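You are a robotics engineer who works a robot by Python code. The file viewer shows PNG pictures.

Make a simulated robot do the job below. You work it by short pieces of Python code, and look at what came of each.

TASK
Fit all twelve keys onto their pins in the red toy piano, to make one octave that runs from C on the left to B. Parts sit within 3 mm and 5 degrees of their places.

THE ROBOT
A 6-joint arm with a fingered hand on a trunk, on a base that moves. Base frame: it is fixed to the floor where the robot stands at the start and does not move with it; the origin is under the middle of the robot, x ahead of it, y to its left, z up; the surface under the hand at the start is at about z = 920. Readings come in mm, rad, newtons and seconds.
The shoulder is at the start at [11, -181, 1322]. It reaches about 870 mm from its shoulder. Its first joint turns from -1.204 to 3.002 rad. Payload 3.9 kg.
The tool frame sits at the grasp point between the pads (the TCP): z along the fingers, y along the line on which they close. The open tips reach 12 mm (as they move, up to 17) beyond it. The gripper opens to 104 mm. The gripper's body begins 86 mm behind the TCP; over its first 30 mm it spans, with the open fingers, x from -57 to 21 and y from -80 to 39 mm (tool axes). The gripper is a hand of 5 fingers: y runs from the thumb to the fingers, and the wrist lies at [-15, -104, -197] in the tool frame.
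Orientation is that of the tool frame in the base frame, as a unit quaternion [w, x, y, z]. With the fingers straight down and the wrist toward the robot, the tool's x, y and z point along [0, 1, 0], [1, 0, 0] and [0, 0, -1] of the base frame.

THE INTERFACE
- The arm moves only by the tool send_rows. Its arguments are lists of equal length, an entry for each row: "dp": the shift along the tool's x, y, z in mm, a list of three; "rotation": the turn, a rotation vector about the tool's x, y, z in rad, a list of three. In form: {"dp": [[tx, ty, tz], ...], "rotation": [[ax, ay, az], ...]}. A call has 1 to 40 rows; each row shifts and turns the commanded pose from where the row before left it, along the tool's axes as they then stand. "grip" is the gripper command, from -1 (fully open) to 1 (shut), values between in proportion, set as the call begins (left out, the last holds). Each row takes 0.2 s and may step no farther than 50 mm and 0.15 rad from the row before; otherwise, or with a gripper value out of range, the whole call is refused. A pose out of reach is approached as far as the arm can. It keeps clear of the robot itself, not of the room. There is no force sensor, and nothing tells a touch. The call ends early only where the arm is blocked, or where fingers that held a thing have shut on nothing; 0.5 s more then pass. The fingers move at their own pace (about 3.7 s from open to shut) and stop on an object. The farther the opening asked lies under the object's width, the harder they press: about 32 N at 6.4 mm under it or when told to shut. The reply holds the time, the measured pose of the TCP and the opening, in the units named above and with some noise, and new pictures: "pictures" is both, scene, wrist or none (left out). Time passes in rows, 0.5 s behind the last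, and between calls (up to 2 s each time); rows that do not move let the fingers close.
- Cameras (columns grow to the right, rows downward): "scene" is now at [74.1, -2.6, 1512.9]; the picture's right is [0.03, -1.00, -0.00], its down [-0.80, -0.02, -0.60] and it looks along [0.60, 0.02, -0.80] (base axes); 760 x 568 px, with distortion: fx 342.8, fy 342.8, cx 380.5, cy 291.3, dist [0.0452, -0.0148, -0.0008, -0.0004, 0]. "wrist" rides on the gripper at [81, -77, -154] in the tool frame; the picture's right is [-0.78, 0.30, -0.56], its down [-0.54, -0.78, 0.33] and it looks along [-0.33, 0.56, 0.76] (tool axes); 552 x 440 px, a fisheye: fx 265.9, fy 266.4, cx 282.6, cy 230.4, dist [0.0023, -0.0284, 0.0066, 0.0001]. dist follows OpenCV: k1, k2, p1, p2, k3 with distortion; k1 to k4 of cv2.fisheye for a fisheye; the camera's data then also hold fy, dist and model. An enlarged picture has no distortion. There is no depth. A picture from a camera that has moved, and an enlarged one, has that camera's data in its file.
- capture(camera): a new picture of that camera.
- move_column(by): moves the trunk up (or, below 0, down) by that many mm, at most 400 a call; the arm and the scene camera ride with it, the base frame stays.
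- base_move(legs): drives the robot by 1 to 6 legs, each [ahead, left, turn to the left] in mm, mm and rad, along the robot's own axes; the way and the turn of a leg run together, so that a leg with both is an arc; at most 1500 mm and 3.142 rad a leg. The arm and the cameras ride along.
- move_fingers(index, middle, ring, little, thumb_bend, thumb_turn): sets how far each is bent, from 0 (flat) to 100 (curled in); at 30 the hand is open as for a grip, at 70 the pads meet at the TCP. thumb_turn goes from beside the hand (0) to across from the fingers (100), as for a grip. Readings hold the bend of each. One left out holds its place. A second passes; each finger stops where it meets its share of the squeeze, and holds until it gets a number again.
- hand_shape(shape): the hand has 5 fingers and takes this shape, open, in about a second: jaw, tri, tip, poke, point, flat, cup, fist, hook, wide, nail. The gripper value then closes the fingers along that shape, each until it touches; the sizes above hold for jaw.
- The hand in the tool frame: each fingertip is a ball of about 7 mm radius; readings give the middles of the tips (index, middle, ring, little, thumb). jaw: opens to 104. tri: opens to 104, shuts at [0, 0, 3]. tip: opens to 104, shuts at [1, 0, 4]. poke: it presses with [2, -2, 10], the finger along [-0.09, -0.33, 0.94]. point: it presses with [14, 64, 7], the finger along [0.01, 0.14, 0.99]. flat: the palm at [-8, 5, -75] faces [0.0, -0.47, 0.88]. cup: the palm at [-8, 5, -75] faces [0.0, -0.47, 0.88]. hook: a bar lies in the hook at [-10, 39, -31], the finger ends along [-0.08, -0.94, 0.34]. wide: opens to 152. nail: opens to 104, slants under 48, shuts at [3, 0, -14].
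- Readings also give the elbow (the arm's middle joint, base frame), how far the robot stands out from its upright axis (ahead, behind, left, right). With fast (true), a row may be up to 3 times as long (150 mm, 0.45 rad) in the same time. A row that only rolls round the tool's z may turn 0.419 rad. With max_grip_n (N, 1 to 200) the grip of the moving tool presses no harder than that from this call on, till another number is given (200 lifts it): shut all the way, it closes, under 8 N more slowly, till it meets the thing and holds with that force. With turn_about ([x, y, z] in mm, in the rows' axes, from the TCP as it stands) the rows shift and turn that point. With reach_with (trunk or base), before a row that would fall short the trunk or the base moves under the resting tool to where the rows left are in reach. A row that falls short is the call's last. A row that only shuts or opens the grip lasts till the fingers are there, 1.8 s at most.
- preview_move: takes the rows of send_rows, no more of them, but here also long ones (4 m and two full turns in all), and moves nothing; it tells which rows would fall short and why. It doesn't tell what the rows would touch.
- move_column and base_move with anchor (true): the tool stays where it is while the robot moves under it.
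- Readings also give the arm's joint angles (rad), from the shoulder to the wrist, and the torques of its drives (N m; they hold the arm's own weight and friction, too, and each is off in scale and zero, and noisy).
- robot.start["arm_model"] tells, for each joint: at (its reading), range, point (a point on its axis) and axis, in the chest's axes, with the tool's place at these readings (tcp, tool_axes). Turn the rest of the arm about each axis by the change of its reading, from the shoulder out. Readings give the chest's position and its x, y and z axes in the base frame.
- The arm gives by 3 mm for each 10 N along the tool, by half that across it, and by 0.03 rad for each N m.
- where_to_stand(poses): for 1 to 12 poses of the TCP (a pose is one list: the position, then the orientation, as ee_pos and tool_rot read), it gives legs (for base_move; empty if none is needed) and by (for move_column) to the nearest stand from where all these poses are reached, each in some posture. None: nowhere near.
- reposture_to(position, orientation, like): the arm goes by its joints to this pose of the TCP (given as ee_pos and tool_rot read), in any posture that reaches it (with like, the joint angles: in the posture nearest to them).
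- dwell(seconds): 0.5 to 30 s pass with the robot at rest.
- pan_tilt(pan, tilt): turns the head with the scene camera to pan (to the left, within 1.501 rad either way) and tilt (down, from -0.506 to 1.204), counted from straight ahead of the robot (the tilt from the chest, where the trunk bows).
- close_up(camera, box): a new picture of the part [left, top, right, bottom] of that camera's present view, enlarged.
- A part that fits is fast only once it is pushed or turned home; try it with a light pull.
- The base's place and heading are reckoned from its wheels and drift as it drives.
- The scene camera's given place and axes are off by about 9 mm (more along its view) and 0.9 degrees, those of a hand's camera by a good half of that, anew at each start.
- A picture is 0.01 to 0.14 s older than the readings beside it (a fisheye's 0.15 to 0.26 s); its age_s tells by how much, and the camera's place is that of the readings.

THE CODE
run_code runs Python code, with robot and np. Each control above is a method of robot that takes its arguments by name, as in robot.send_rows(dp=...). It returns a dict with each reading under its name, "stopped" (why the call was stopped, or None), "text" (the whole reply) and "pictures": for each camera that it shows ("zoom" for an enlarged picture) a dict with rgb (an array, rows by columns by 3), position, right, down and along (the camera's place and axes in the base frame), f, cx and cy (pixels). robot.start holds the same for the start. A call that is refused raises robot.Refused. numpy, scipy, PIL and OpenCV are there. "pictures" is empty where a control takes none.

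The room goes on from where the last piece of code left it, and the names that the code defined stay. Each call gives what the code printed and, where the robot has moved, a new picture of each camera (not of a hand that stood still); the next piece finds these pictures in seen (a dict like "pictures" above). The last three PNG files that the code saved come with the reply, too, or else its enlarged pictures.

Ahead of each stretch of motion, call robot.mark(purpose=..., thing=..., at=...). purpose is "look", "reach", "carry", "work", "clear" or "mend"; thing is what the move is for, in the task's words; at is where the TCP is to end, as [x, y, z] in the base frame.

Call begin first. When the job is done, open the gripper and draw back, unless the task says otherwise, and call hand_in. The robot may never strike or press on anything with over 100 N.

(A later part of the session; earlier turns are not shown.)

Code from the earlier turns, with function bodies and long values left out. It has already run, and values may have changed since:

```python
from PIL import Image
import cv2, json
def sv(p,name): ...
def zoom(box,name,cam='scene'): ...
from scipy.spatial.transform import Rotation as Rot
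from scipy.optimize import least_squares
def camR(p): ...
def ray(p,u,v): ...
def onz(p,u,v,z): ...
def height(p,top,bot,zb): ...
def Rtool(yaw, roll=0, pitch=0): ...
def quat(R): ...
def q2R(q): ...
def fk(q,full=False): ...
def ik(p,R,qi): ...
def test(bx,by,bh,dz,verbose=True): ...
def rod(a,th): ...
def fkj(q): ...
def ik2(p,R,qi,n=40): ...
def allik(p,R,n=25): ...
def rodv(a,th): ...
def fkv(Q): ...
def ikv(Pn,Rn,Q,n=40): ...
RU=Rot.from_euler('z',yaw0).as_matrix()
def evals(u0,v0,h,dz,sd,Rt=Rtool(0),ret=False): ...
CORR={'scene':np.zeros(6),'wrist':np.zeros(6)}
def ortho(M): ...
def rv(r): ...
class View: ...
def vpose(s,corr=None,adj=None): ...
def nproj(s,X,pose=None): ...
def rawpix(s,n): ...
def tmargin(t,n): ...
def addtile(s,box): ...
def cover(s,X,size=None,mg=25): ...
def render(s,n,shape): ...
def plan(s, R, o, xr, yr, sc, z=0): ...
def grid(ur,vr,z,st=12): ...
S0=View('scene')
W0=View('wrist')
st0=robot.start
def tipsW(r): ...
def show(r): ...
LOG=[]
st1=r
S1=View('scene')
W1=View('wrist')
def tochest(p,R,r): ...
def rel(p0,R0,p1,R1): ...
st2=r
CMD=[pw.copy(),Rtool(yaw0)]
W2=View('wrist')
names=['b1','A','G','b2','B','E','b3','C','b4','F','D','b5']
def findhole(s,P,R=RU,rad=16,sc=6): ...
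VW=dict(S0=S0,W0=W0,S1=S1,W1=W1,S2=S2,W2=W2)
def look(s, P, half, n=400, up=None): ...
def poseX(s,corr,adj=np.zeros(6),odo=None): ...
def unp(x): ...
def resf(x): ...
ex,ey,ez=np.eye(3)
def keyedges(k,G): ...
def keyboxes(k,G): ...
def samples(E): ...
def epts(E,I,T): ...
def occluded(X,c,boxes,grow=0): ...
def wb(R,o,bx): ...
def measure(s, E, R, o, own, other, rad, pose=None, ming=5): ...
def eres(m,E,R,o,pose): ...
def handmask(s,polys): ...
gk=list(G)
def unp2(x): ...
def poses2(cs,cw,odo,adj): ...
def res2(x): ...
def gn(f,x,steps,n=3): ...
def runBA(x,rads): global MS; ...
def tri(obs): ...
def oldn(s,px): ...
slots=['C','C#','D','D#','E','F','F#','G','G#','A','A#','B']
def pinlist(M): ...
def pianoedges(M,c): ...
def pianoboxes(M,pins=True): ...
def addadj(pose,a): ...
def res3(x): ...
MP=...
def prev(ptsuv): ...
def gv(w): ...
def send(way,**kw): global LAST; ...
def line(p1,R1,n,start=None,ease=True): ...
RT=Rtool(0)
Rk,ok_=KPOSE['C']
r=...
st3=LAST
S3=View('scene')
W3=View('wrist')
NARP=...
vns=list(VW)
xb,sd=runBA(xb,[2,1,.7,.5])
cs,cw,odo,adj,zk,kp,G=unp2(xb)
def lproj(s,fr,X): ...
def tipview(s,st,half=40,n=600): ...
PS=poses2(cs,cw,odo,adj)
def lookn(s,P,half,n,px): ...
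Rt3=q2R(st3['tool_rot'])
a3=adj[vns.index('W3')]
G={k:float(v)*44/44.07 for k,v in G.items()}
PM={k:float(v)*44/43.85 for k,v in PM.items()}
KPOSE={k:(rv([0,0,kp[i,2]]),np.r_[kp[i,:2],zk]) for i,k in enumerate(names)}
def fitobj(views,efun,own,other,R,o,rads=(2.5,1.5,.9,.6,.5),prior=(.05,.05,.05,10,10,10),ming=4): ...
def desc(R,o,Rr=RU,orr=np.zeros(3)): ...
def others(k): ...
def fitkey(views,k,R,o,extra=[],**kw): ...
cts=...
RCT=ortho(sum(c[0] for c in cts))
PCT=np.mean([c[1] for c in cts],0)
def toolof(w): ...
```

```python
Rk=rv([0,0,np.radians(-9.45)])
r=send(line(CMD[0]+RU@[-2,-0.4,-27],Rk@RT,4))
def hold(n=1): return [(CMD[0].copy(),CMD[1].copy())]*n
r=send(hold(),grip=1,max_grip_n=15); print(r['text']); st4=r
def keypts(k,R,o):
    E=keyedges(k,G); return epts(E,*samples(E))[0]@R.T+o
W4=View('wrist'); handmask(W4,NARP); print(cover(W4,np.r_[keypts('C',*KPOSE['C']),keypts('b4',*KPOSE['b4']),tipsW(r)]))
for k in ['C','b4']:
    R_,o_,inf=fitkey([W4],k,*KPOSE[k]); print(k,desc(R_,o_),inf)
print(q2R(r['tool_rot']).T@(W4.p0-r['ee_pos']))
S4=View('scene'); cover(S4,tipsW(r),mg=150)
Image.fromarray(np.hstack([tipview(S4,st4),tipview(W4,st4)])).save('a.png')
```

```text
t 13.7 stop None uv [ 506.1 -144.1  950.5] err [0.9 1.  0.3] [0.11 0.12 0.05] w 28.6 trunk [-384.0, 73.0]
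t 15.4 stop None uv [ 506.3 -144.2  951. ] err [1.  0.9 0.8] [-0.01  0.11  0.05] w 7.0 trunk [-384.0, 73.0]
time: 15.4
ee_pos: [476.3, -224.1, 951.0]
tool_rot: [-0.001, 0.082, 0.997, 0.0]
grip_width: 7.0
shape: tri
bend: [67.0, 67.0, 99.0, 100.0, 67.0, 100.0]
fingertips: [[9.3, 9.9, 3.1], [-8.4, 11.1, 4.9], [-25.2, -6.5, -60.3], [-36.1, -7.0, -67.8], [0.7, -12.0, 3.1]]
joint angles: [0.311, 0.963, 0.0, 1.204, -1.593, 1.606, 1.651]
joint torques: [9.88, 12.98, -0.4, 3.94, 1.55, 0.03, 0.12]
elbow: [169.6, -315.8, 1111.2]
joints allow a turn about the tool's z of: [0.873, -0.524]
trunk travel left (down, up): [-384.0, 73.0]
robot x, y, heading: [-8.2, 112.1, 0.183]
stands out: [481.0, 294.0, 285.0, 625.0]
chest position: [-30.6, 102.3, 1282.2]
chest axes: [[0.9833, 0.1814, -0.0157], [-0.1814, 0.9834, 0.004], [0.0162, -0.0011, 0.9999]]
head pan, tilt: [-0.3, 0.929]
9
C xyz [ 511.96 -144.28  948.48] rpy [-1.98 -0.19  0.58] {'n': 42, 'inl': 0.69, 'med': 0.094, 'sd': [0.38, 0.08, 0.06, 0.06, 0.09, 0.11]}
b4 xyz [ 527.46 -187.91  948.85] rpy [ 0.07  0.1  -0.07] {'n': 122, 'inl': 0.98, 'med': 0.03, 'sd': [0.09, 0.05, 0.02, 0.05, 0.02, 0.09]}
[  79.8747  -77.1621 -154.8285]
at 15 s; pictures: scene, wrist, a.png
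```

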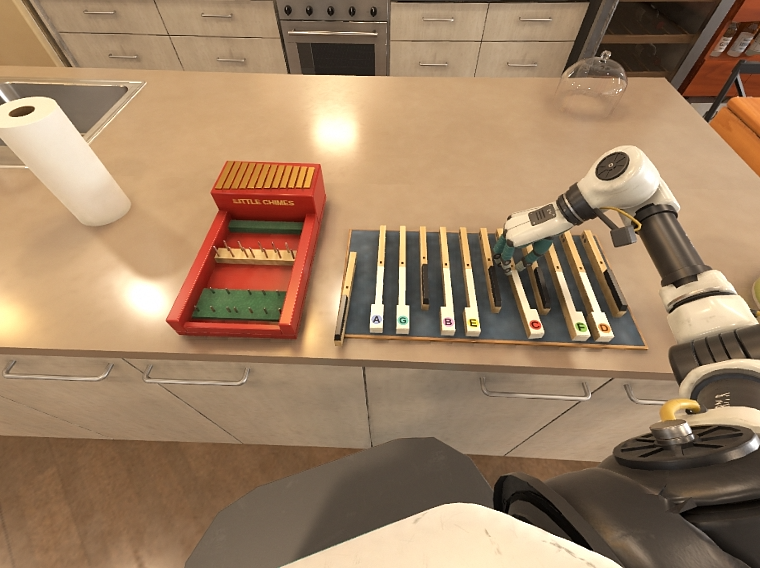

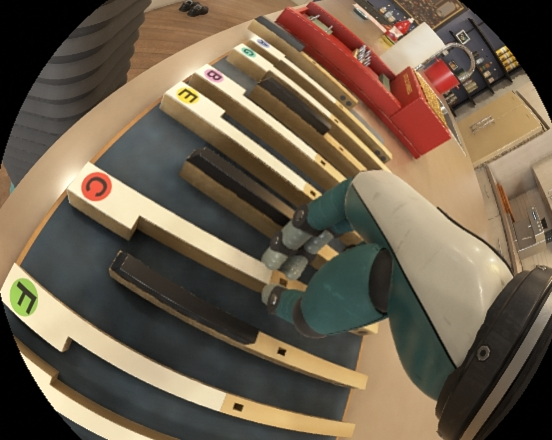

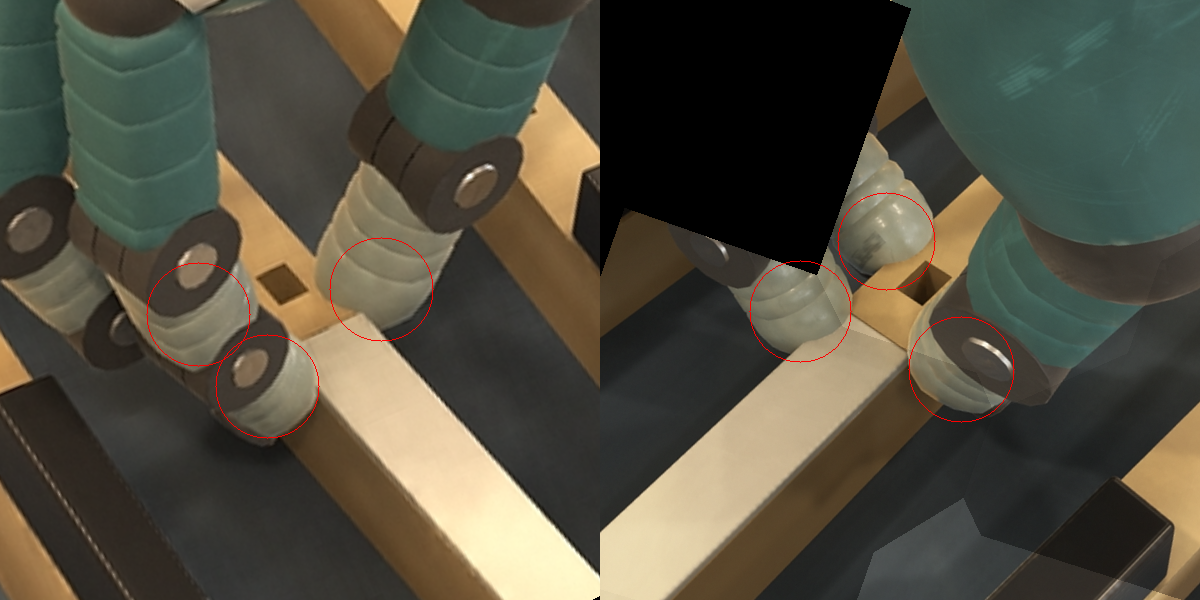

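```python
GRIPP=[[(258,258),(275,222),(305,192),(352,168),(420,170),(552,260),(552,440),(420,440),(385,328),(305,343),(262,312),(259,288),(272,280),(290,288),(305,280),(270,277)]]
handmask(W4,GRIPP); handmask(S4,[[(492,205),(565,205),(555,260),(525,275),(494,275)]])
cover(S4,np.r_[keypts('C',*KPOSE['C']),keypts('b4',*KPOSE['b4']),keypts('F',*KPOSE['F'])]); cover(W4,grid((345,600),(-200,-110),945))
def overlay(s,E,R,o,P,half,n,up=None,own=None):
    im,fr=look(s,P,half,n,up); I,T=samples([(a,b,c,d,1.5) for a,b,c,d,_ in E]); X=epts(E,I,T)[0]@R.T+o
    if own: X=X[~occluded(X,vpose(s)[1],wb(R,o,own),-.15)]
    for a in lproj(s,fr,X)[0]: cv2.circle(im,tuple((a*16).round().astype(int).tolist()),10,(0,80,255),-1,cv2.LINE_AA,4)
    return im
def searchkey(views,k,R,o,extra=[],yaws=(-4,-3,-2,-1,0,1,2,3,4),rolls=(0,),pitches=(0,)):
    best=None
    for y in yaws:
      for ro in rolls:
       for pi in pitches:
        try: c=fitkey(views,k,R@rv(np.radians([ro,pi,y])),o,extra,rads=(3,2,1.3,.8,.5),prior=(.1,.1,.1,10,10,10))
        except Exception as e: continue
        if best is None or c[2]['n']*c[2]['inl']>best[2]['n']*best[2]['inl']: best=c
    return best
Rw,ow,inf=searchkey([W4],'C',*KPOSE['C']); print(desc(Rw,ow),inf)
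Rs,os_,inf=searchkey([S4],'C',*KPOSE['C']); print(desc(Rs,os_),inf)
R_,o_,inf=fitkey([S4],'F',*KPOSE['F']); print(desc(R_,o_),inf)
Image.fromarray(overlay(W4,keyedges('C',G),Rw,ow,ow+Rw@[-70,0,-5],100,1200,up=RU@[0,1,0],own=keyboxes('C',G))[400:800]).save('a.png')
```

```text
xyz [ 511.62 -143.45  948.9 ] rpy [-2.28 -0.02  4.35] {'n': 94, 'inl': 0.84, 'med': 0.06, 'sd': [0.17, 0.06, 0.04, 0.04, 0.06, 0.08]}
xyz [ 513.26 -145.42  946.64] rpy [-3.08 -0.2   4.32] {'n': 81, 'inl': 0.96, 'med': 0.035, 'sd': [0.26, 0.32, 0.17, 0.75, 0.55, 1.1]}
xyz [ 513.22 -234.19  946.75] rpy [ 0.02 -0.26 -0.04] {'n': 120, 'inl': 0.98, 'med': 0.042, 'sd': [0.25, 0.22, 0.14, 0.81, 0.59, 0.95]}
at 15 s; pictures: a.png
```

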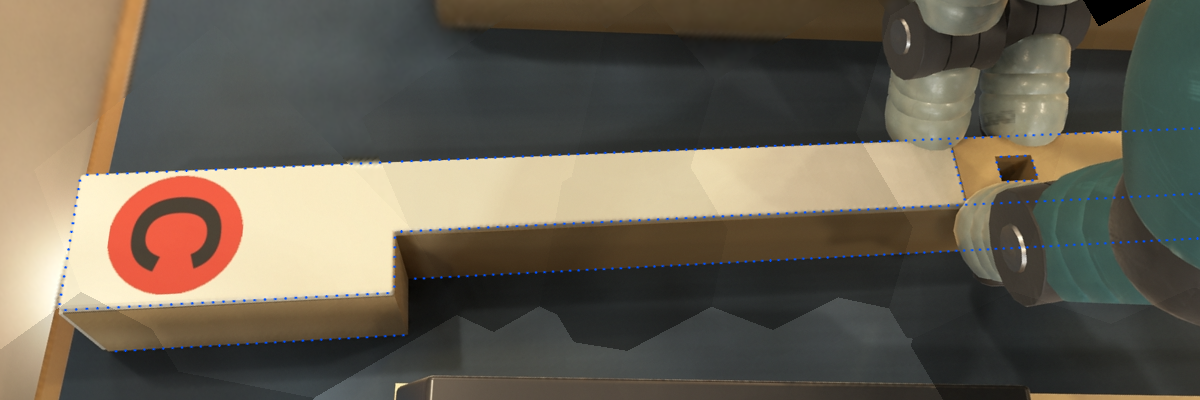

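```python
def inobj(s,R,o): Rc,pc=vpose(s); return R.T@Rc,R.T@(pc-o)
for nm,a,b,j in [('thumb',(370,280),(365,357),4),('index',(265,393),(200,305),0),('middle',(205,318),(284,226),1)]:
    X=tri([(inobj(S4,Rs,os_),lookn(S4,np.array(st4['ee_pos']),40,600,a)),(inobj(W4,Rw,ow),lookn(W4,np.array(st4['ee_pos']),40,600,b))]); print(nm,X.round(1))
Rt,pt=toolof(W4); print('key in tool',desc(Rw,ow,Rt@RT.T,pt))
Image.fromarray(np.hstack([overlay(S4,keyedges('C',G),Rs,os_,os_+Rs@[-5,0,0],24,600),overlay(W4,keyedges('C',G),Rw,ow,ow+Rw@[-5,0,0],24,600,up=RU@[0,1,0])])).save('a.png')
```

```text
thumb [ -4.6 -11.1  -1.8]
index [-12.9  11.5  -1.9]
middle [ 3.7 11.  -1.3]
key in tool xyz [ 5.49  0.51 -2.52] rpy [-2.3  -0.22  4.17]
at 15 s; pictures: a.png
```

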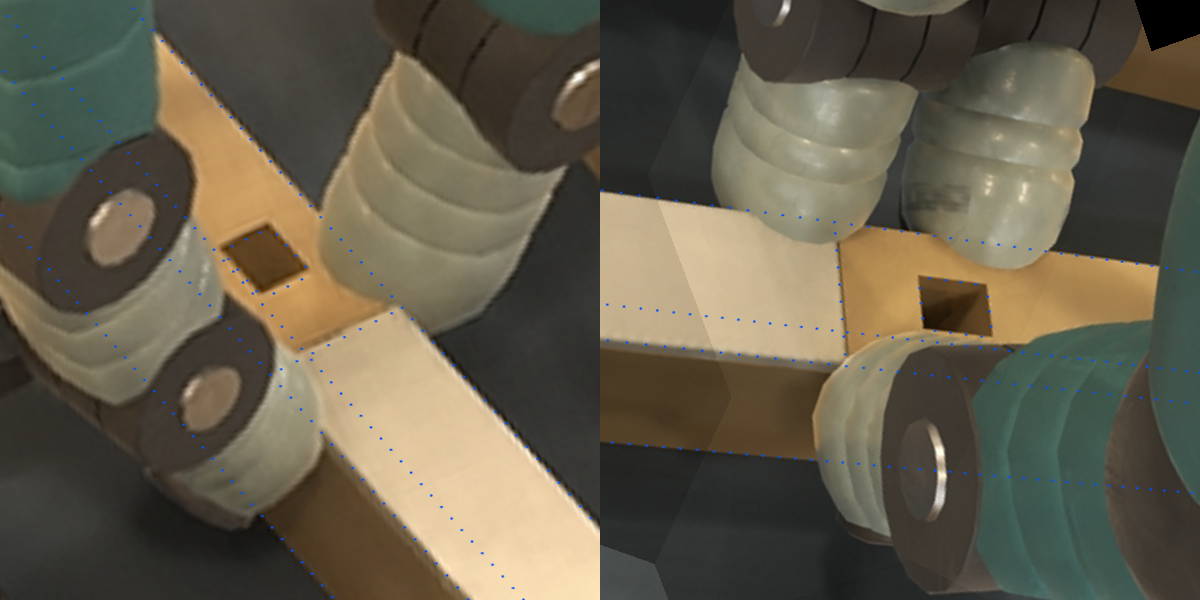

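```python
PO=RU@np.array([512.,372.,954.]); PR=rv([0,0,np.radians(-9.47)])
robot.mark(purpose='carry',thing='key C',at=(PO+PR@[-5,75.6,32]).tolist())
def intool(w,R,o): Rt,pt=toolof(w); return Rt.T@R,Rt.T@(o-pt)
def fromtool(w,H): Rt,pt=toolof(w); return Rt@H[0],pt+Rt@H[1]
HELD=intool(W4,Rw,ow)
r=send(line(CMD[0]+[0,0,16],CMD[1],3))
def seekey(k,H,search=False):
    w=View('wrist'); handmask(w,GRIPP); R,o=fromtool(w,H); X=keypts(k,R,o); cover(w,X[(X-o)@R[:,0]<30],mg=40)
    f=lambda R,o:fitobj([w],lambda c:keyedges(k,G),keyboxes(k,G),[],R,o,rads=(2.5,1.5,.9,.6,.4),prior=(.1,.1,.1,10,10,10))
    c=f(R,o)
    if search or c[2]['inl']<.7:
        for y in (-4,-3,-2,-1,1,2,3,4):
            try: c2=f(R@rv([0,0,np.radians(y)]),o)
            except Exception: continue
            if c2[2]['n']*c2[2]['inl']>c[2]['n']*c[2]['inl']: c=c2
    Rt,pt=toolof(w); print('key in tool',desc(c[0],c[1],Rt@RT.T,pt),c[2]); return w,c[0],c[1]
W5,Rw,ow=seekey('C',HELD); print(LAST['fingertips'])
```

```text
t 16.4 stop None uv [ 506.4 -144.1  965.6] err [ 1.2  1.  -0.6] [-0.01  0.11  0.05] w 6.6 trunk [-384.0, 73.0]
key in tool xyz [ 5.85 -0.39 -2.56] rpy [-0.68  0.64  3.6 ] {'n': 86, 'inl': 0.92, 'med': 0.068, 'sd': [0.13, 0.09, 0.05, 0.04, 0.07, 0.12]}
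[[8.7, 9.5, 4.0], [-8.3, 11.0, 3.0], [-25.1, -4.6, -65.3], [-36.9, -6.4, -70.8], [0.7, -12.0, 3.1]]
at 16 s; pictures: scene, wrist, 234_zoom.png, 235_zoom.png, 236_zoom.png
```

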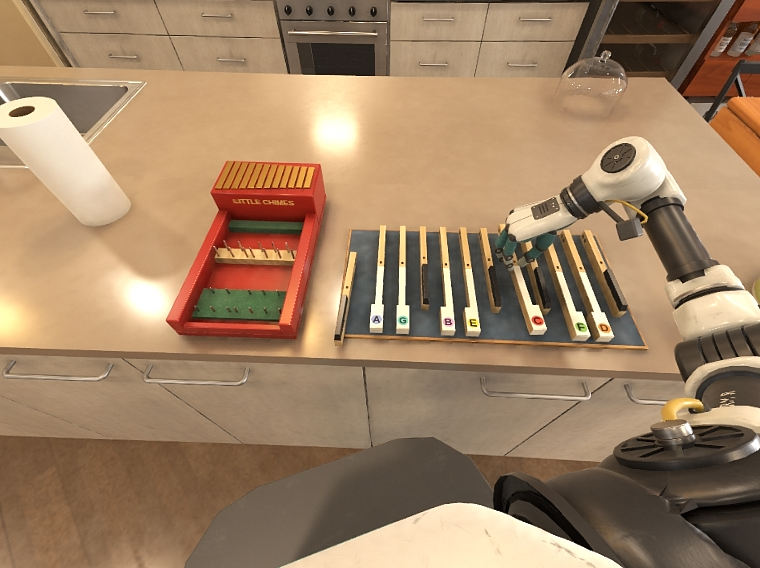

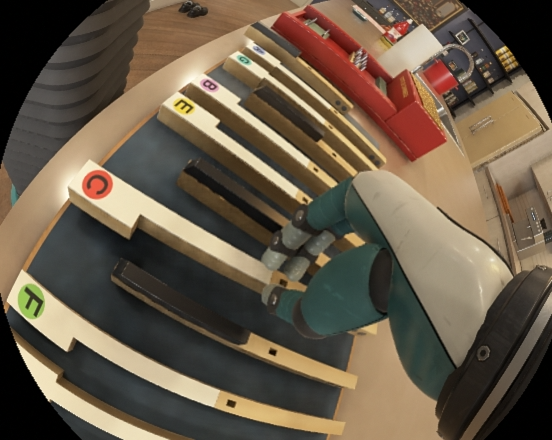

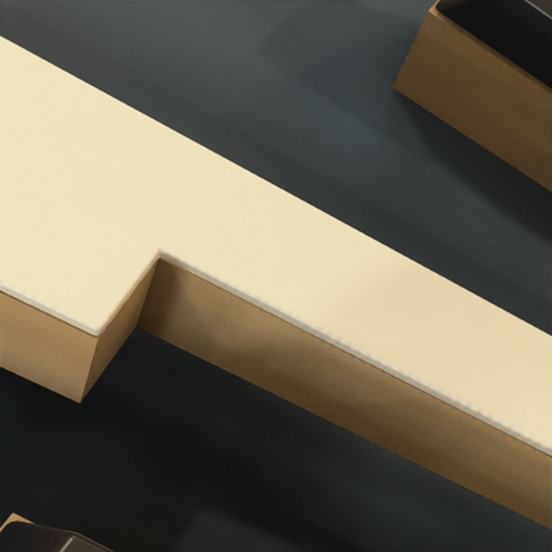

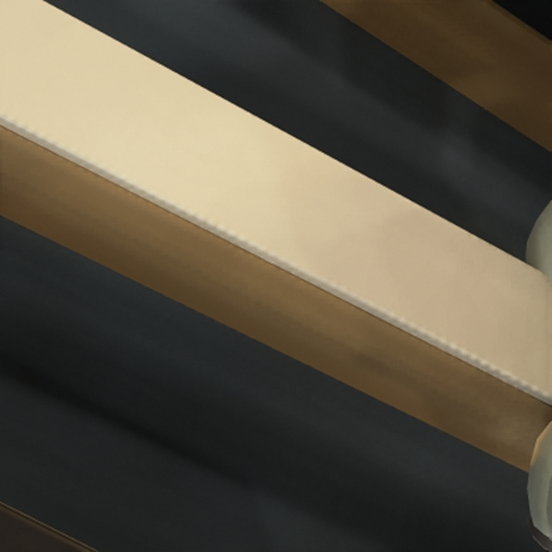

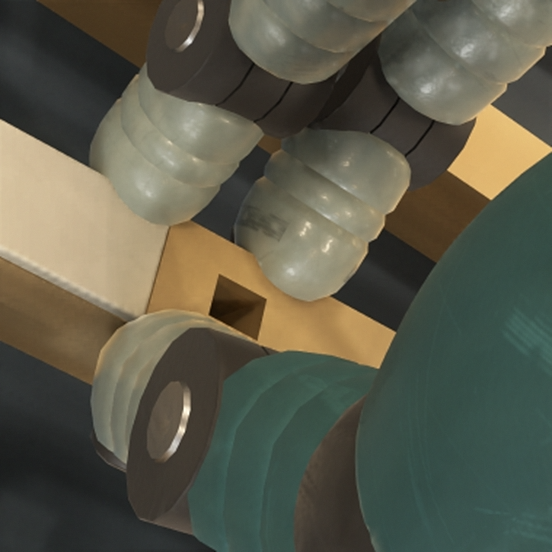

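```python
G.update(ct=1.2,ri=0.05,co=0.05,fo=0.0)
def keyedges(k,G):
    E=[]
    def e(a,b,n1,n2,st=4): E.append((a,b,n1,n2,st))
    def cv_(a,b,n,st):
        a=np.array(a,float); b=np.array(b,float)
        e(a+n*G['co']-ez*G['ct'],b+n*G['co']-ez*G['ct'],n-.1*ez,n-.1*ez,st); e(a-n*G['ri'],b-n*G['ri'],-n+.13*ez,-n+.13*ez,st)
    h=G['h']; hx,hy=G['hx']/2,G['hy']/2
    for sg in(1,-1):
        e((-hx,sg*hy,0),(hx,sg*hy,0),ez,ez,1.2); e((sg*hx,-hy,0),(sg*hx,hy,0),ez,ez,1.)
    if k[0]!='b':
        w=G['w']/2; o=G['o'+k]; hw=G['hw']/2; r_,n_,f_,c_=G['rear'],G['neck'],G['front'],G['cov']
        for sg in(1,-1):
            cv_((n_,sg*w,0),(c_,sg*w,0),sg*ey,4); e((c_,sg*w,0),(r_,sg*w,0),ez,ez); e((n_,sg*w,-h),(r_,sg*w,-h),sg*ey,sg*ey,4)
            cv_((f_,o+sg*hw,0),(n_,o+sg*hw,0),sg*ey,3); e((f_,o+sg*hw,-h),(n_,o+sg*hw,-h),sg*ey,sg*ey,3)
            e((f_,o+sg*hw,-h),(f_,o+sg*hw,-2),sg*ey,sg*ey,3)
            if (k,sg) not in [('C',1),('F',1),('E',-1),('B',-1)]:
                cv_((n_,sg*w,0),(n_,o+sg*hw,0),ex,1.6); e((n_,o+sg*hw,-h),(n_,o+sg*hw,-2),sg*ey,sg*ey,3)
        e((f_+G['fo'],o-hw,0),(f_+G['fo'],o+hw,0),ez,ez,2); e((f_,o-hw,-h),(f_,o+hw,-h),-ex,-ex,5)
        e((c_,-w,0),(c_,w,0),ez,ez,2); e((r_,-w,0),(r_,w,0),ez,ez,2)
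    else:
        w=G['bw']/2; r_,f_=G['brear'],G['bfront']; c=G['cw']/2; ch=G['ch']; cb=G['cb']/2
        for sg in(1,-1):
            e((G['c0']+3,sg*w,0),(r_,sg*w,0),ez,ez,3); e((f_,sg*w,-h),(r_,sg*w,-h),sg*ey,sg*ey,3)
            e((G['c1'],sg*c,ch),(G['c0'],sg*c,ch),ez,ez,4)
            e((G['cbf'],sg*cb,0),(G['c0'],sg*cb,0),sg*ey,sg*ey,3)
            e((f_,sg*w,-h),(f_,sg*w,0),sg*ey,-ex,2)
        e((G['c0'],-c,ch),(G['c0'],c,ch),ez,ez,1.5); e((r_,-w,0),(r_,w,0),ez,ez,2); e((f_,-w,-h),(f_,w,-h),-ex,-ex,3)
        e((G['cbf'],-cb,0),(G['cbf'],cb,0),-ex+.4*ez,-ex+.4*ez,2)
    return E
gk=list(G); G0=dict(G)
xb=np.r_[cs,cw,odo,adj.ravel(),zk,kp.ravel(),[G[k] for k in gk]]
xb,sd=runBA(xb,[1,.7,.5,.5]); cs_,cw_,odo_,adj_,zk_,kp_,G_=unp2(xb)
sc_=44*9/np.linalg.norm(kp_[1,:2]-kp_[10,:2]); G={k:float(v)*sc_ for k,v in G_.items()}
print(sc_,cw_,zk_,{k:round(float(v),2) for k,v in G.items()})
for w in (W4,W5):
    R_,o_,inf=fitobj([w],lambda c:keyedges('C',G),keyboxes('C',G),[],*fromtool(w,HELD),rads=(2.5,1.5,.9,.6,.4)); Rt,pt=toolof(w); print(desc(R_,o_,Rt@RT.T,pt),inf)
HELD=intool(W5,R_,o_)
for k in ['C','b4','F']:
    R_,o_,inf=fitkey([W3],k,*KPOSE[k]); print(k,desc(R_,o_),inf)
for i,vn in enumerate(vns): VW[vn].adj=adj[i].copy()
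def fitpiano(views,R,o,other=[],**kw): return fitobj(views,lambda c:pianoedges(PM,c),pianoboxes(PM),other,R,o,ming=3,**kw)
R_,o_,inf=fitpiano([S1,W1,W2],PR,PO,rads=(3,2,1.5,1,.7)); print(desc(R_,o_),inf); PO=o_
def blank(): Image.new('RGB',(8,8)).save('a.png')
blank()
```

```text
1 2829.832909893992 18531
0.7 3296.9468610981908 17236
0.5 4263.762447568068 18464
0.5 3411.9325650994974 17232
0.9986302236497521 [ 0.005   0.0006 -0.0031  1.4405  3.0339 10.9165] 948.1951387219112 {'w': 12.54, 'h': 19.89, 'rear': 108.07, 'cov': -10.33, 'neck': -102.97, 'front': -152.28, 'hw': 22.69, 'hx': 6.26, 'hy': 4.66, 'oA': 1.74, 'oG': -1.67, 'oC': -5.1, 'oD': -0.02, 'oE': 5.09, 'oF': -5.11, 'oB': 5.11, 'brear': 92.07, 'bfront': -116.05, 'bw': 12.53, 'c0': -26.14, 'c1': -109.86, 'ch': 11.65, 'cw': 9.1, 'cb': 11.07, 'cbf': -115.71, 'ct': 1.2, 'ri': 0.13, 'co': 0.05, 'fo': 0.02}
xyz [ 5.47  0.45 -2.48] rpy [-2.48 -0.21  4.11] {'n': 153, 'inl': 0.95, 'med': 0.028, 'sd': [0.08, 0.05, 0.03, 0.05, 0.04, 0.07]}
xyz [ 5.58  0.04 -2.21] rpy [-2.46  0.15  3.56] {'n': 148, 'inl': 0.99, 'med': 0.028, 'sd': [0.08, 0.12, 0.05, 0.08, 0.08, 0.16]}
C xyz [ 513.55 -144.61  947.7 ] rpy [ 0.21  0.01 -0.15] {'n': 186, 'inl': 1.0, 'med': 0.036, 'sd': [0.1, 0.06, 0.03, 0.05, 0.04, 0.08]}
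b4 xyz [ 529.46 -188.58  947.51] rpy [-0.17  0.03 -0.13] {'n': 185, 'inl': 0.99, 'med': 0.026, 'sd': [0.16, 0.06, 0.02, 0.05, 0.02, 0.1]}
F xyz [ 513.53 -232.56  947.13] rpy [-0.05 -0.07 -0.14] {'n': 138, 'inl': 1.0, 'med': 0.011, 'sd': [0.66, 0.05, 0.01, 0.04, 0.02, 0.07]}
xyz [511.68 372.29 954.34] rpy [ 0.06 -0.05 -0.18] {'n': 1714, 'inl': 0.61, 'med': 0.146, 'sd': [0.04, 0.02, 0.01, 0.03, 0.03, 0.05]}
at 16 s; pictures: a.png
```

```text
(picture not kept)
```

```python
print('box top front edge',(PR.T@(tri([(PS['S1'],oldn(S1,(597,3))),(PS['W1'],oldn(W1,(518,18)))])-PO)).round(1))
def path(pts,R1,vmax=46,acc=9,rad=25,v0=4,v1=4,rot=(.1,.85)):
    P=[CMD[0]]+[np.array(p,float) for p in pts]; D=[P[0]]
    for i in range(1,len(P)-1):
        a=P[i-1]-P[i]; b=P[i+1]-P[i]; la,lb=np.linalg.norm(a),np.linalg.norm(b)
        A=P[i]+a/la*min(rad,la*(.7 if i==1 else .5)); B=P[i]+b/lb*min(rad,lb*(.7 if i==len(P)-2 else .5))
        D+=[(1-t)**2*A+2*t*(1-t)*P[i]+t*t*B for t in np.linspace(0,1,12)]
    D=np.array(D+[P[-1]]); S=np.r_[0,np.cumsum(np.linalg.norm(np.diff(D,axis=0),axis=1))]
    for n in range(1,41):
        i=np.arange(n); v=np.minimum(vmax,np.minimum(v0+acc*i,v1+acc*(n-1-i))).astype(float)
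        if v.sum()>=S[-1]: break
    s=np.cumsum(v)*S[-1]/v.sum(); w=Rot.from_matrix(R1@CMD[1].T).as_rotvec()
    a=np.clip((s/S[-1]-rot[0])/(rot[1]-rot[0]),0,1)
    return [(np.array([np.interp(x,S,D[:,j]) for j in range(3)]),rv(w*b)@CMD[1]) for x,b in zip(s,a)]
def keygoal(slot,zb,pitch=0,dx=0,dy=0,yaw=0,roll=0):
    # key pose in the piano frame; the hole's lower mouth at height zb over the rail
    R=rv(np.radians([roll,pitch,yaw])); return R,np.array([(16 if '#' in slot else 0)+dx,PM['y'+slot]+dy,zb])+R@[0,0,20]
def toolfor(Rk,ok,H): Rt=Rk@H[0].T; return ok-Rt@H[1],Rt
def pw_(Rl,ol): return PR@Rl,PO+PR@ol
pg,Rg=toolfor(*pw_(*keygoal('C',38,-2,dx=-4)),HELD)
up=CMD[0].copy(); up[2]=pg[2]+4; up+=PR@[-6,0,0]
way=path([up,pg+PR@[-6,-60,4],pg],Rg); print(len(way))
def check(way):
    p,R=CMD; dp=[];ro=[]
    for p1,R1 in way: d,w=rel(p,R,p1,R1); dp.append(d.tolist()); ro.append(w.tolist()); p,R=p1,R1
    t=robot.preview_move(dp=dp,rotation=ro)['text'].split('\nfingertips')[0]
    if not t.startswith('every row'): print(t)
    return t.startswith('every row')
if check(way): r=send(way); print(r['joint angles'])
```

```text
box top front edge [ 118.5 -106.1   62.2]
20
t 21.7 stop None uv [ 503.9  448.3 1015.2] err [2.3 0.1 0.9] [ 0.07  0.06 -0.22] w 5.7 trunk [-384.0, 73.0]
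[1.009, -0.298, 0.0, 0.805, -2.772, 1.374, 2.196]
at 22 s; pictures: scene, wrist
```

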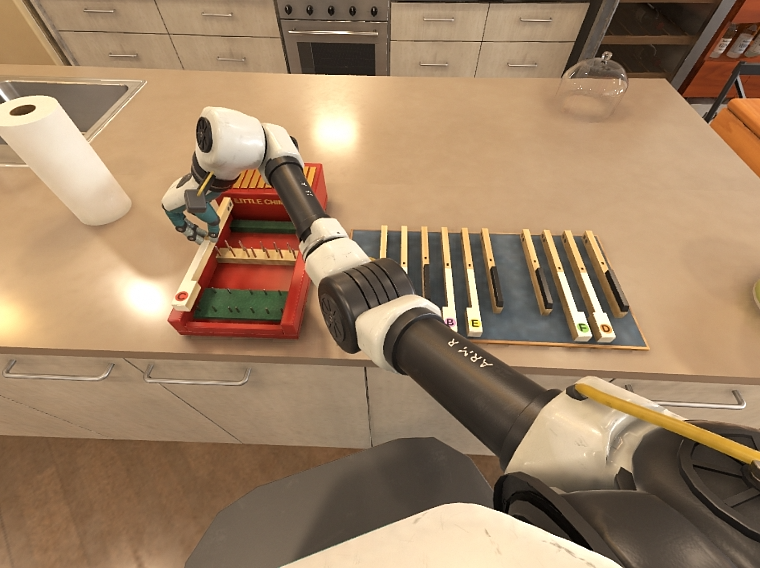

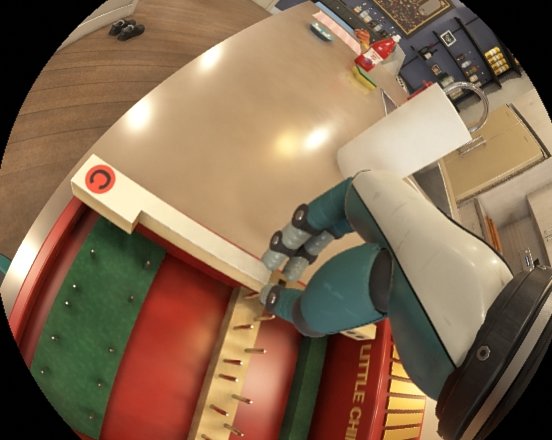

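```python
W6,Rw,ow=seekey('C',HELD); print(LAST['fingertips'])
def pianopts(w,R,o):
    E=pianoedges(PM,(vpose(w)[1]-o)@R); return epts(E,*samples(E))[0]@R.T+o
print(cover(W6,pianopts(W6,PR,PO)))
Rp,op,inf=fitpiano([W6],PR,PO,wb(Rw,ow,keyboxes('C',G)),rads=(5,3,2,1.3,.8,.5)); print('piano',desc(Rp,op),inf)
print('key in piano',desc(Rw,ow,Rp,op))
S6=View('scene'); handmask(S6,[[(160,100),(300,100),(340,215),(760,350),(760,568),(500,480),(320,350),(298,250),(265,180),(222,190),(220,238),(195,248),(160,225)]])
cover(S6,np.r_[pianopts(S6,PR,PO),keypts('C',Rw,ow)])
Rps,ops,inf=fitpiano([S6],PR,PO,wb(Rw,ow,keyboxes('C',G)),rads=(4,3,2,1.3,.8)); print('piano S',desc(Rps,ops),inf)
Rs,os_,inf=fitobj([S6],lambda c:keyedges('C',G),keyboxes('C',G),[],Rps@Rp.T@Rw,ops+Rps@Rp.T@(ow-op),rads=(1.5,1,.7)); print('key in piano S',desc(Rs,os_,Rps,ops),inf)
Image.fromarray(overlay(W6,pianoedges(PM,(vpose(W6)[1]-op)@Rp),Rp,op,op+Rp@[-55,10,0],110,1200,up=RU@[1,0,0])).save('a.png')
```

```text
key in tool xyz [ 4.98 -0.39 -2.52] rpy [-0.21  0.33  1.69] {'n': 148, 'inl': 1.0, 'med': 0.026, 'sd': [0.08, 0.13, 0.06, 0.08, 0.09, 0.18]}
[[8.7, 9.5, 4.0], [-9.7, 10.4, 3.6], [-24.7, -3.6, -65.6], [-36.9, -6.4, -70.8], [1.4, -12.4, 3.3]]
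12
piano xyz [510.22 370.17 953.2 ] rpy [-0.01  0.01 -0.21] {'n': 554, 'inl': 0.9, 'med': 0.062, 'sd': [0.04, 0.03, 0.01, 0.01, 0.01, 0.04]}
key in piano xyz [-2.87 75.52 58.66] rpy [ 2.3  -1.78 -1.96]
piano S xyz [511.05 371.5  954.76] rpy [-0.01  0.07 -0.18] {'n': 611, 'inl': 0.77, 'med': 0.089, 'sd': [0.05, 0.03, 0.02, 0.13, 0.09, 0.16]}
key in piano S xyz [-2.15 76.19 57.35] rpy [ 2.26 -1.96 -2.  ] {'n': 186, 'inl': 0.98, 'med': 0.027, 'sd': [0.18, 0.12, 0.08, 0.59, 0.51, 0.76]}
at 22 s; pictures: a.png
```

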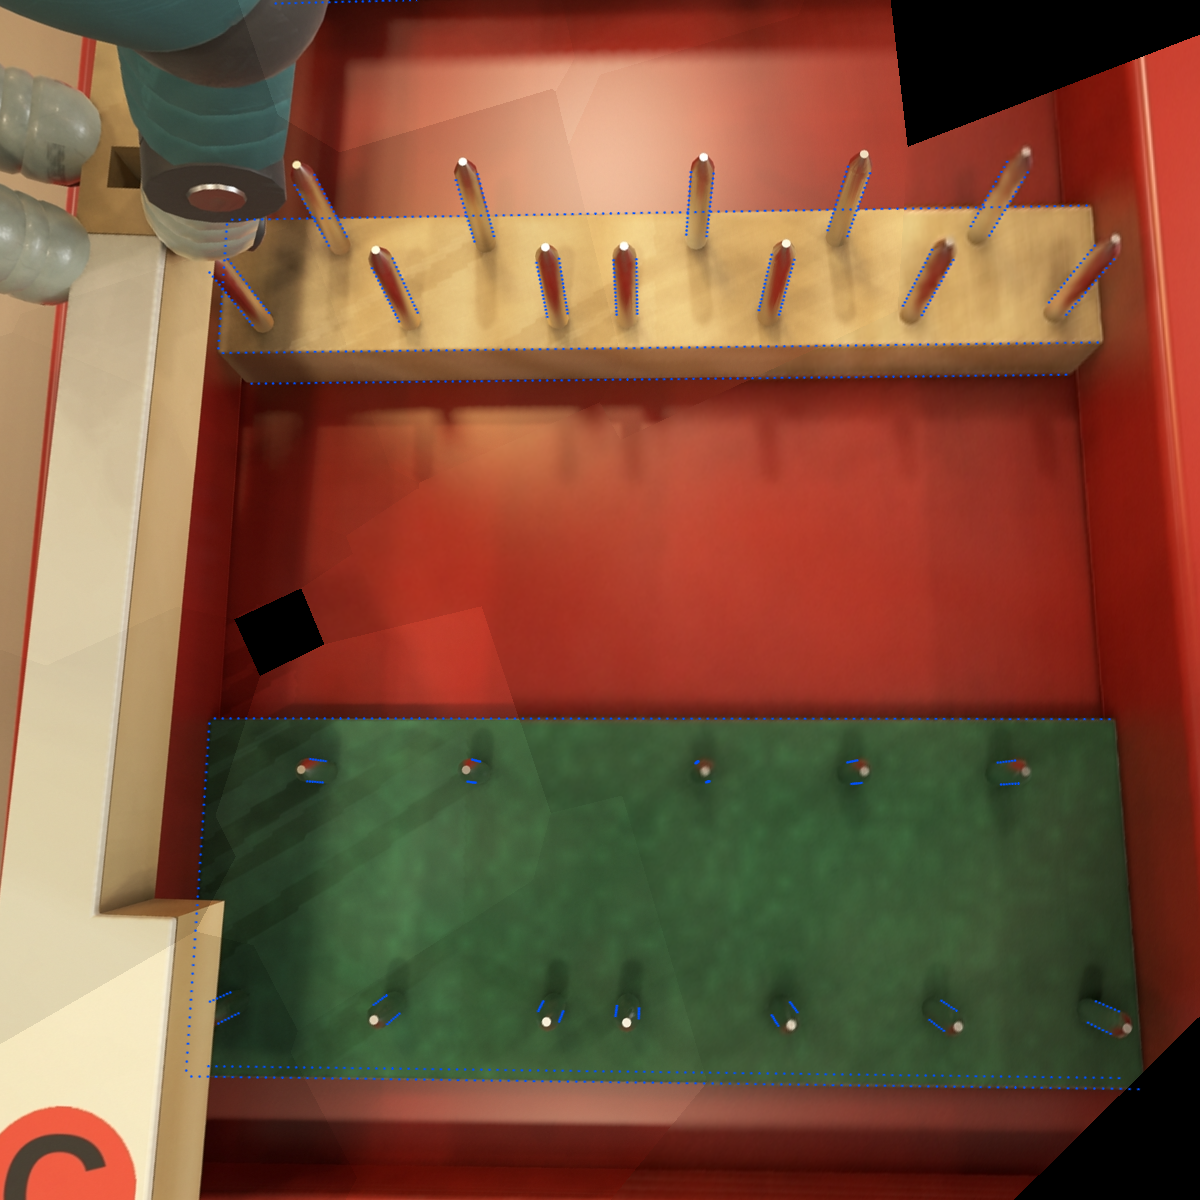

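```python
PM.update(tr=0.75)
def pianoedges(M,c):
    E=[]; w=M['wi']
    def e(a,b,n1,n2,st=4): E.append((a,b,n1,n2,st))
    for x0,x1,z in [(M['rf'],M['rr'],0),(M['ff'],M['fr'],M['fz']),(M['bf'],M['br'],M['bz'])]:
        e((x0,-w,z),(x0,w,z),ez,ez); e((x1,-w,z),(x1,w,z),ez,ez); e((x0,w,z),(x1,w,z),ez,ez,3); e((x0,-w,z),(x1,-w,z),ez,ez,3)
        e((x0,-w,M['fl']),(x0,w,M['fl']),-ex,-ex,8)
    for x,y,z0,z1 in pinlist(M):
        d=np.array([-(c[1]-y),c[0]-x]); d*=M['pr']/np.linalg.norm(d); v=np.r_[d[1],-d[0],0]/M['pr']
        for sg in(1,-1): e((x+sg*d[0],y+sg*d[1],z0+(8 if z0==0 else 4)),(x+sg*d[0],y+sg*d[1],z1-4),v,v,2.5)
        if np.linalg.norm(c)<400:
            for a in np.arange(6)*np.pi/3:
                n=np.array([np.cos(a),np.sin(a),0]); t=np.cross(ez,n)*.05; p=np.array([x,y,z1])+n*M['tr']; e(p-t,p+t,ez,ez,2)
    return E
def setpose(s,R,p):
    R0_,p0_=vpose(s,None,np.zeros(6)); s.adj=np.r_[Rot.from_matrix(R@R0_.T).as_rotvec(),p-p0_]
PVW={}
for vn,s_ in dict(S0=S0,S1=S1,W1=W1,W6=W6,S6=S6).items():
    oc=wb(Rw,ow,keyboxes('C',G)) if vn[1]=='6' else []
    R_,o_,inf=fitpiano([s_],PR,PO,oc,rads=(5,3,2,1.3,.8,.6)); PVW[vn]=(s_,inobj(s_,R_,o_)); print(vn,desc(R_,o_),inf)
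pk_=list(PM); PM0=dict(PM); psig=np.array([.02 if k in('yC','yB') else .3 for k in pk_]); KL=(Rp.T@Rw,Rp.T@(ow-op))
def res4(x):
    M=dict(zip(pk_,x)); ad=x[len(pk_):].reshape(-1,6); out=[np.array([M[k]-PM0[k] for k in pk_])/psig]
    for i,(vn,m) in enumerate(MP.items()):
        ps=addadj(PVW[vn][1],ad[i]); r_=eres(m,pianoedges(M,PVW[vn][1][1]),np.eye(3),np.zeros(3),ps); out.append(np.sign(r_)*np.sqrt(np.log1p(r_**2)))
    return np.concatenate(out)
x=np.r_[[PM[k] for k in pk_],np.zeros(30)]
for rad in [.9,.6,.5]:
    M=dict(zip(pk_,x)); ad=x[len(pk_):].reshape(-1,6); MP={}
    for i,(vn,(s_,ps)) in enumerate(PVW.items()):
        MP[vn]=measure(s_,pianoedges(M,ps[1]),np.eye(3),np.zeros(3),pianoboxes(M),wb(*KL,keyboxes('C',G)) if vn[1]=='6' else [],rad,addadj(ps,ad[i]),3)
    x,c,sd=gn(res4,x,np.r_[[1e-3]*len(pk_),np.tile([1e-6]*3+[1e-3]*3,5)])
PM={k:float(v) for k,v in zip(pk_,x)}; print({k:round(v,2) for k,v in PM.items()})
Rp,op,inf=fitpiano([W6],Rp,op,wb(Rw,ow,keyboxes('C',G)),rads=(1,.6,.4)); print(desc(Rp,op),inf)
Rps,ops,inf=fitpiano([S6],Rps,ops,wb(Rw,ow,keyboxes('C',G)),rads=(1,.7)); print(desc(Rps,ops),inf)
import copy
def reg(s,R,o): t=copy.copy(s); setpose(t,*inobj(s,R,o)); return t
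I3=np.eye(3); Z3=np.zeros(3)
for vs_ in ([reg(W6,Rp,op)],[reg(S6,Rps,ops)],[reg(W6,Rp,op),reg(S6,Rps,ops)]):
    R_,o_,inf=fitobj(vs_,lambda c:keyedges('C',G),keyboxes('C',G),[],*KL,rads=(1,.7,.5)); print(desc(R_,o_,I3),inf)
blank()
```

```text
S0 xyz [511.75 371.03 954.67] rpy [ 0.02  0.05 -0.31] {'n': 515, 'inl': 0.81, 'med': 0.079, 'sd': [0.04, 0.03, 0.02, 0.12, 0.12, 0.17]}
S1 xyz [511.14 371.95 955.01] rpy [ 0.03  0.02 -0.19] {'n': 524, 'inl': 0.8, 'med': 0.079, 'sd': [0.04, 0.03, 0.02, 0.13, 0.09, 0.17]}
W1 xyz [511.53 371.87 954.86] rpy [-0.    0.05 -0.16] {'n': 495, 'inl': 0.75, 'med': 0.097, 'sd': [0.09, 0.05, 0.03, 0.04, 0.13, 0.12]}
W6 xyz [510.22 370.16 953.26] rpy [-0.04  0.05 -0.21] {'n': 594, 'inl': 0.93, 'med': 0.062, 'sd': [0.04, 0.02, 0.01, 0.02, 0.02, 0.03]}
S6 xyz [511.18 371.59 954.58] rpy [ 0.02  0.05 -0.18] {'n': 497, 'inl': 0.75, 'med': 0.099, 'sd': [0.04, 0.03, 0.02, 0.13, 0.09, 0.16]}
{'rf': -5.91, 'rr': 21.97, 'fl': -15.49, 'fz': -7.89, 'fr': -75.99, 'ff': -139.75, 'bz': 0.28, 'br': 105.9, 'bf': 83.2, 'wi': 84.31, 'cz': 19.57, 'cf': -165.56, 'pr': 1.98, 'ph': 28.35, 'fh': 8.12, 'bx': 15.9, 'fwx': -126.95, 'fbx': -85.96, 'yC': 75.66, 'yC#': 61.3, 'yD': 46.89, 'yD#': 32.64, 'yE': 18.29, 'yF': 5.1, 'yF#': -8.3, 'yG': -21.8, 'yG#': -35.22, 'yA': -48.7, 'yA#': -62.19, 'yB': -75.64, 'tr': 0.7}
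xyz [510.14 370.19 953.27] rpy [-0.06  0.11 -0.22] {'n': 591, 'inl': 0.98, 'med': 0.036, 'sd': [0.02, 0.01, 0.01, 0.01, 0.01, 0.02]}
xyz [510.54 371.23 955.11] rpy [ 0.03  0.07 -0.16] {'n': 499, 'inl': 0.9, 'med': 0.051, 'sd': [0.04, 0.03, 0.02, 0.13, 0.09, 0.16]}
xyz [-2.95 75.39 58.74] rpy [ 2.33 -1.94 -1.98] {'n': 150, 'inl': 1.0, 'med': 0.028, 'sd': [0.09, 0.13, 0.06, 0.08, 0.09, 0.19]}
xyz [-1.62 76.49 56.96] rpy [ 2.22 -1.96 -2.02] {'n': 186, 'inl': 0.98, 'med': 0.028, 'sd': [0.17, 0.12, 0.08, 0.56, 0.49, 0.72]}
xyz [-2.84 75.56 58.33] rpy [ 2.31 -1.75 -1.9 ] {'n': 336, 'inl': 0.97, 'med': 0.053, 'sd': [0.08, 0.04, 0.02, 0.03, 0.05, 0.08]}
at 22 s; pictures: a.png
```

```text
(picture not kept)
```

```python
PR,PO=rv([0,0,np.radians(-9.5)]),RU@np.array([510.3,370.6,953.8])
PLACED={}; HIST=[]
def armmask(s,st):
    Rc=ortho(np.array(st['chest axes']).T); ps=fkj(np.array(st['joint angles']))[3]@Rc.T+st['chest position']; Rt=q2R(st['tool_rot']); T=lambda p:np.array(st['ee_pos'])+Rt@p
    caps=[(ps[2],ps[3],52),(ps[3],ps[4],36),(ps[4],ps[5],52),(ps[2],ps[2]+.6*(ps[1]-ps[2]),55),(T([81,-77,-160]),T([81,-77,-170]),24),(T([-15,-90,-180]),T([-15,-10,-100]),45),
          (T([0,-11,3]),T([0,-28,-30]),10),(T([0,-28,-30]),T([0,-40,-80]),17),(T([9,11,3]),T([9,26,-12]),9),(T([-9,11,3]),T([-9,26,-12]),9),(T([0,30,-20]),T([0,30,-80]),20)]
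    m=np.zeros(s.raw['rgb'].shape[:2],np.uint8); R,c=vpose(s)
    for a,b,r_ in caps:
        X=a+np.linspace(0,1,14)[:,None]*(b-a); uv=rawpix(s,nproj(s,X))
        for u_,x in zip(uv,X): cv2.circle(m,(int(u_[0]),int(u_[1])),int(np.ceil(r_*343/max(50,(x-c)@R[:,2]))),1,-1)
    s.mask=m>0
def placedboxes(skip=None): return sum([wb(R,o,keyboxes(k,G)) for sl,(k,R,o) in PLACED.items() if sl!=skip],[])
def tow(bx,R,o): return [(R@a,o+R@b,lo,hi) for a,b,lo,hi in bx]
def report(k,slot,R,o):
    b='#' in slot; x0=PM['bx'] if b else 0; y0=PM['y'+slot]; fx=PM['fbx'] if b else PM['fwx']
    mouth=o+R@[0,0,-20]-[x0,y0,0]; fr=o+R@[fx-x0,0,-20]-[fx,y0,0]; re=o+R@[108-x0,0,-20]-[108,y0,0]
    print('%s: mouth %s front %s rear %s rpy %s'%(slot,mouth.round(2),fr.round(2),re.round(2),np.degrees(Rot.from_matrix(R).as_rotvec()).round(2))); return mouth,fr,re
SP=[Rps,ops]; WP=[Rp,op]
def obs(k,slot):
    global HELD,KL,VWr,VSr
    w,Rw,ow=seekey(k,HELD); cover(w,pianopts(w,PR,PO))
    Rp,op,inf=fitpiano([w],PR,PO,wb(Rw,ow,keyboxes(k,G))+tow(placedboxes(),PR,PO),rads=(4,2.5,1.5,1,.6,.4)); print(' piano W',desc(Rp,op),inf)
    KL=(Rp.T@Rw,Rp.T@(ow-op)); report(k,slot,*KL)
    s=View('scene'); armmask(s,LAST); cover(s,np.r_[pianopts(s,PR,PO),keypts(k,Rw,ow)])
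    Rs,os_,inf=fitpiano([s],*SP,tow(wb(*KL,keyboxes(k,G))+placedboxes(),*SP),rads=(2,1.3,.9,.7),prior=(.002,.002,.002,.5,.5,.3)); print(' piano S',desc(Rs,os_),inf)
    VWr,VSr=reg(w,Rp,op),reg(s,Rs,os_)
    R_,o_,inf=fitobj([VWr,VSr],lambda c:keyedges(k,G),keyboxes(k,G),wb(I3,Z3,pianoboxes(PM))+placedboxes(),*KL,rads=(1,.7,.5)); KL=(R_,o_); print(' both',inf)
    HELD=intool(w,Rp@R_,op+Rp@o_); HIST.append(dict(cmd=[c.copy() for c in CMD],st=LAST,cam=vpose(VWr),KL=KL,HELD=HELD,k=k)); blank()
    return report(k,slot,*KL)
def servo(goal,n=3,**kw):
    Rd=PR@goal[0]@KL[0].T@PR.T; a=PO+PR@KL[1]; b=PO+PR@goal[1]
    return send(line(b+Rd@(CMD[0]-a),Rd@CMD[1],n),**kw)
KL=(R_,o_); HELD=intool(W6,Rw,ow)
servo(keygoal('C',31,-2,dx=.3),4); obs('C','C');
```

```text
t 22.8 stop None uv [ 503.6  448.4 1007.6] err [-0.4  0.2  0.7] [0.2  0.04 0.17] w 5.7 trunk [-384.0, 73.0]
key in tool xyz [ 4.86 -0.46 -2.45] rpy [-0.33 -0.06  1.62] {'n': 148, 'inl': 1.0, 'med': 0.021, 'sd': [0.08, 0.12, 0.05, 0.08, 0.08, 0.17]}
 piano W xyz [510.75 370.58 953.44] rpy [-0.54  0.16  0.16] {'n': 552, 'inl': 0.95, 'med': 0.05, 'sd': [0.03, 0.02, 0.01, 0.01, 0.01, 0.02]}
C: mouth [-1.76 -0.2  32.2 ] front [-1.64  0.35 26.71] rear [-1.86 -0.67 36.87] rpy [ 0.49 -2.48 -0.24]
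 piano S xyz [510.42 371.2  955.24] rpy [-0.01  0.02 -0.22] {'n': 411, 'inl': 0.9, 'med': 0.066, 'sd': [0.05, 0.03, 0.02, 0.13, 0.09, 0.16]}
 both {'n': 310, 'inl': 0.61, 'med': 0.092, 'sd': [0.09, 0.04, 0.02, 0.04, 0.05, 0.09]}
C: mouth [-1.58  0.18 31.38] front [-1.51  0.15 27.08] rear [-1.65  0.19 35.05] rpy [ 0.44 -1.94  0.02]
at 23 s; pictures: scene, wrist, a.png
```

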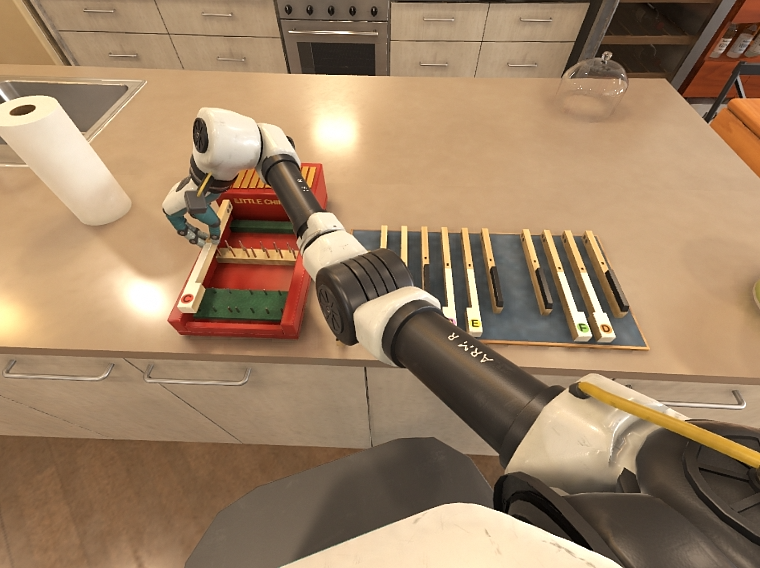

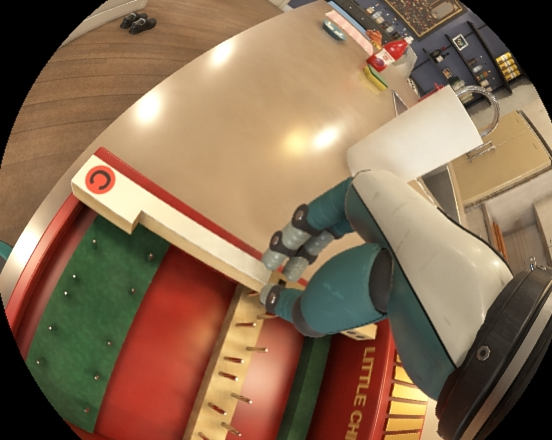

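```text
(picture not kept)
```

```python
def cmdfor(goal):
    Rd=PR@goal[0]@KL[0].T@PR.T; a=PO+PR@KL[1]; b=PO+PR@goal[1]; return b+Rd@(CMD[0]-a),Rd@CMD[1]
def lower(slot,zs,**g): return send([cmdfor(keygoal(slot,z,**g)) for z in zs])
lower('C',[30.3,28.7,26.5,24,21],pitch=-1.9,dx=.2,roll=.1); obs('C','C');
Image.fromarray(np.hstack([overlay(v,keyedges('C',G),*KL,KL[1],24,500,up=u_) for v,u_ in ((VSr,None),(VWr,ey))])).save('a.png')
```

```text
t 24.1 stop None uv [506.4 449.2 996.1] err [ 0.6  1.1 -0.4] [0.08 0.08 0.07] w 5.6 trunk [-384.0, 73.0]
key in tool xyz [ 4.72 -0.34 -2.8 ] rpy [-0.96  1.56  2.3 ] {'n': 148, 'inl': 1.0, 'med': 0.022, 'sd': [0.08, 0.12, 0.05, 0.08, 0.08, 0.16]}
 piano W xyz [509.69 370.34 951.73] rpy [ 0.08  0.01 -0.25] {'n': 534, 'inl': 0.94, 'med': 0.047, 'sd': [0.03, 0.02, 0.01, 0.01, 0.01, 0.02]}
C: mouth [ 0.71  0.21 22.8 ] front [ 0.74 -1.86 21.14] rear [ 0.69  1.97 24.21] rpy [-1.05 -0.76  0.93]
 piano S xyz [510.53 371.19 955.  ] rpy [-0.    0.03 -0.2 ] {'n': 392, 'inl': 0.89, 'med': 0.063, 'sd': [0.05, 0.03, 0.02, 0.14, 0.09, 0.17]}
 both {'n': 194, 'inl': 0.86, 'med': 0.028, 'sd': [0.09, 0.06, 0.03, 0.05, 0.05, 0.1]}
C: mouth [ 0.74  0.32 22.55] front [ 0.76 -1.89 21.22] rear [ 0.71  2.2  23.68] rpy [-1.03 -0.61  0.99]
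at 24 s; pictures: scene, wrist, a.png
```

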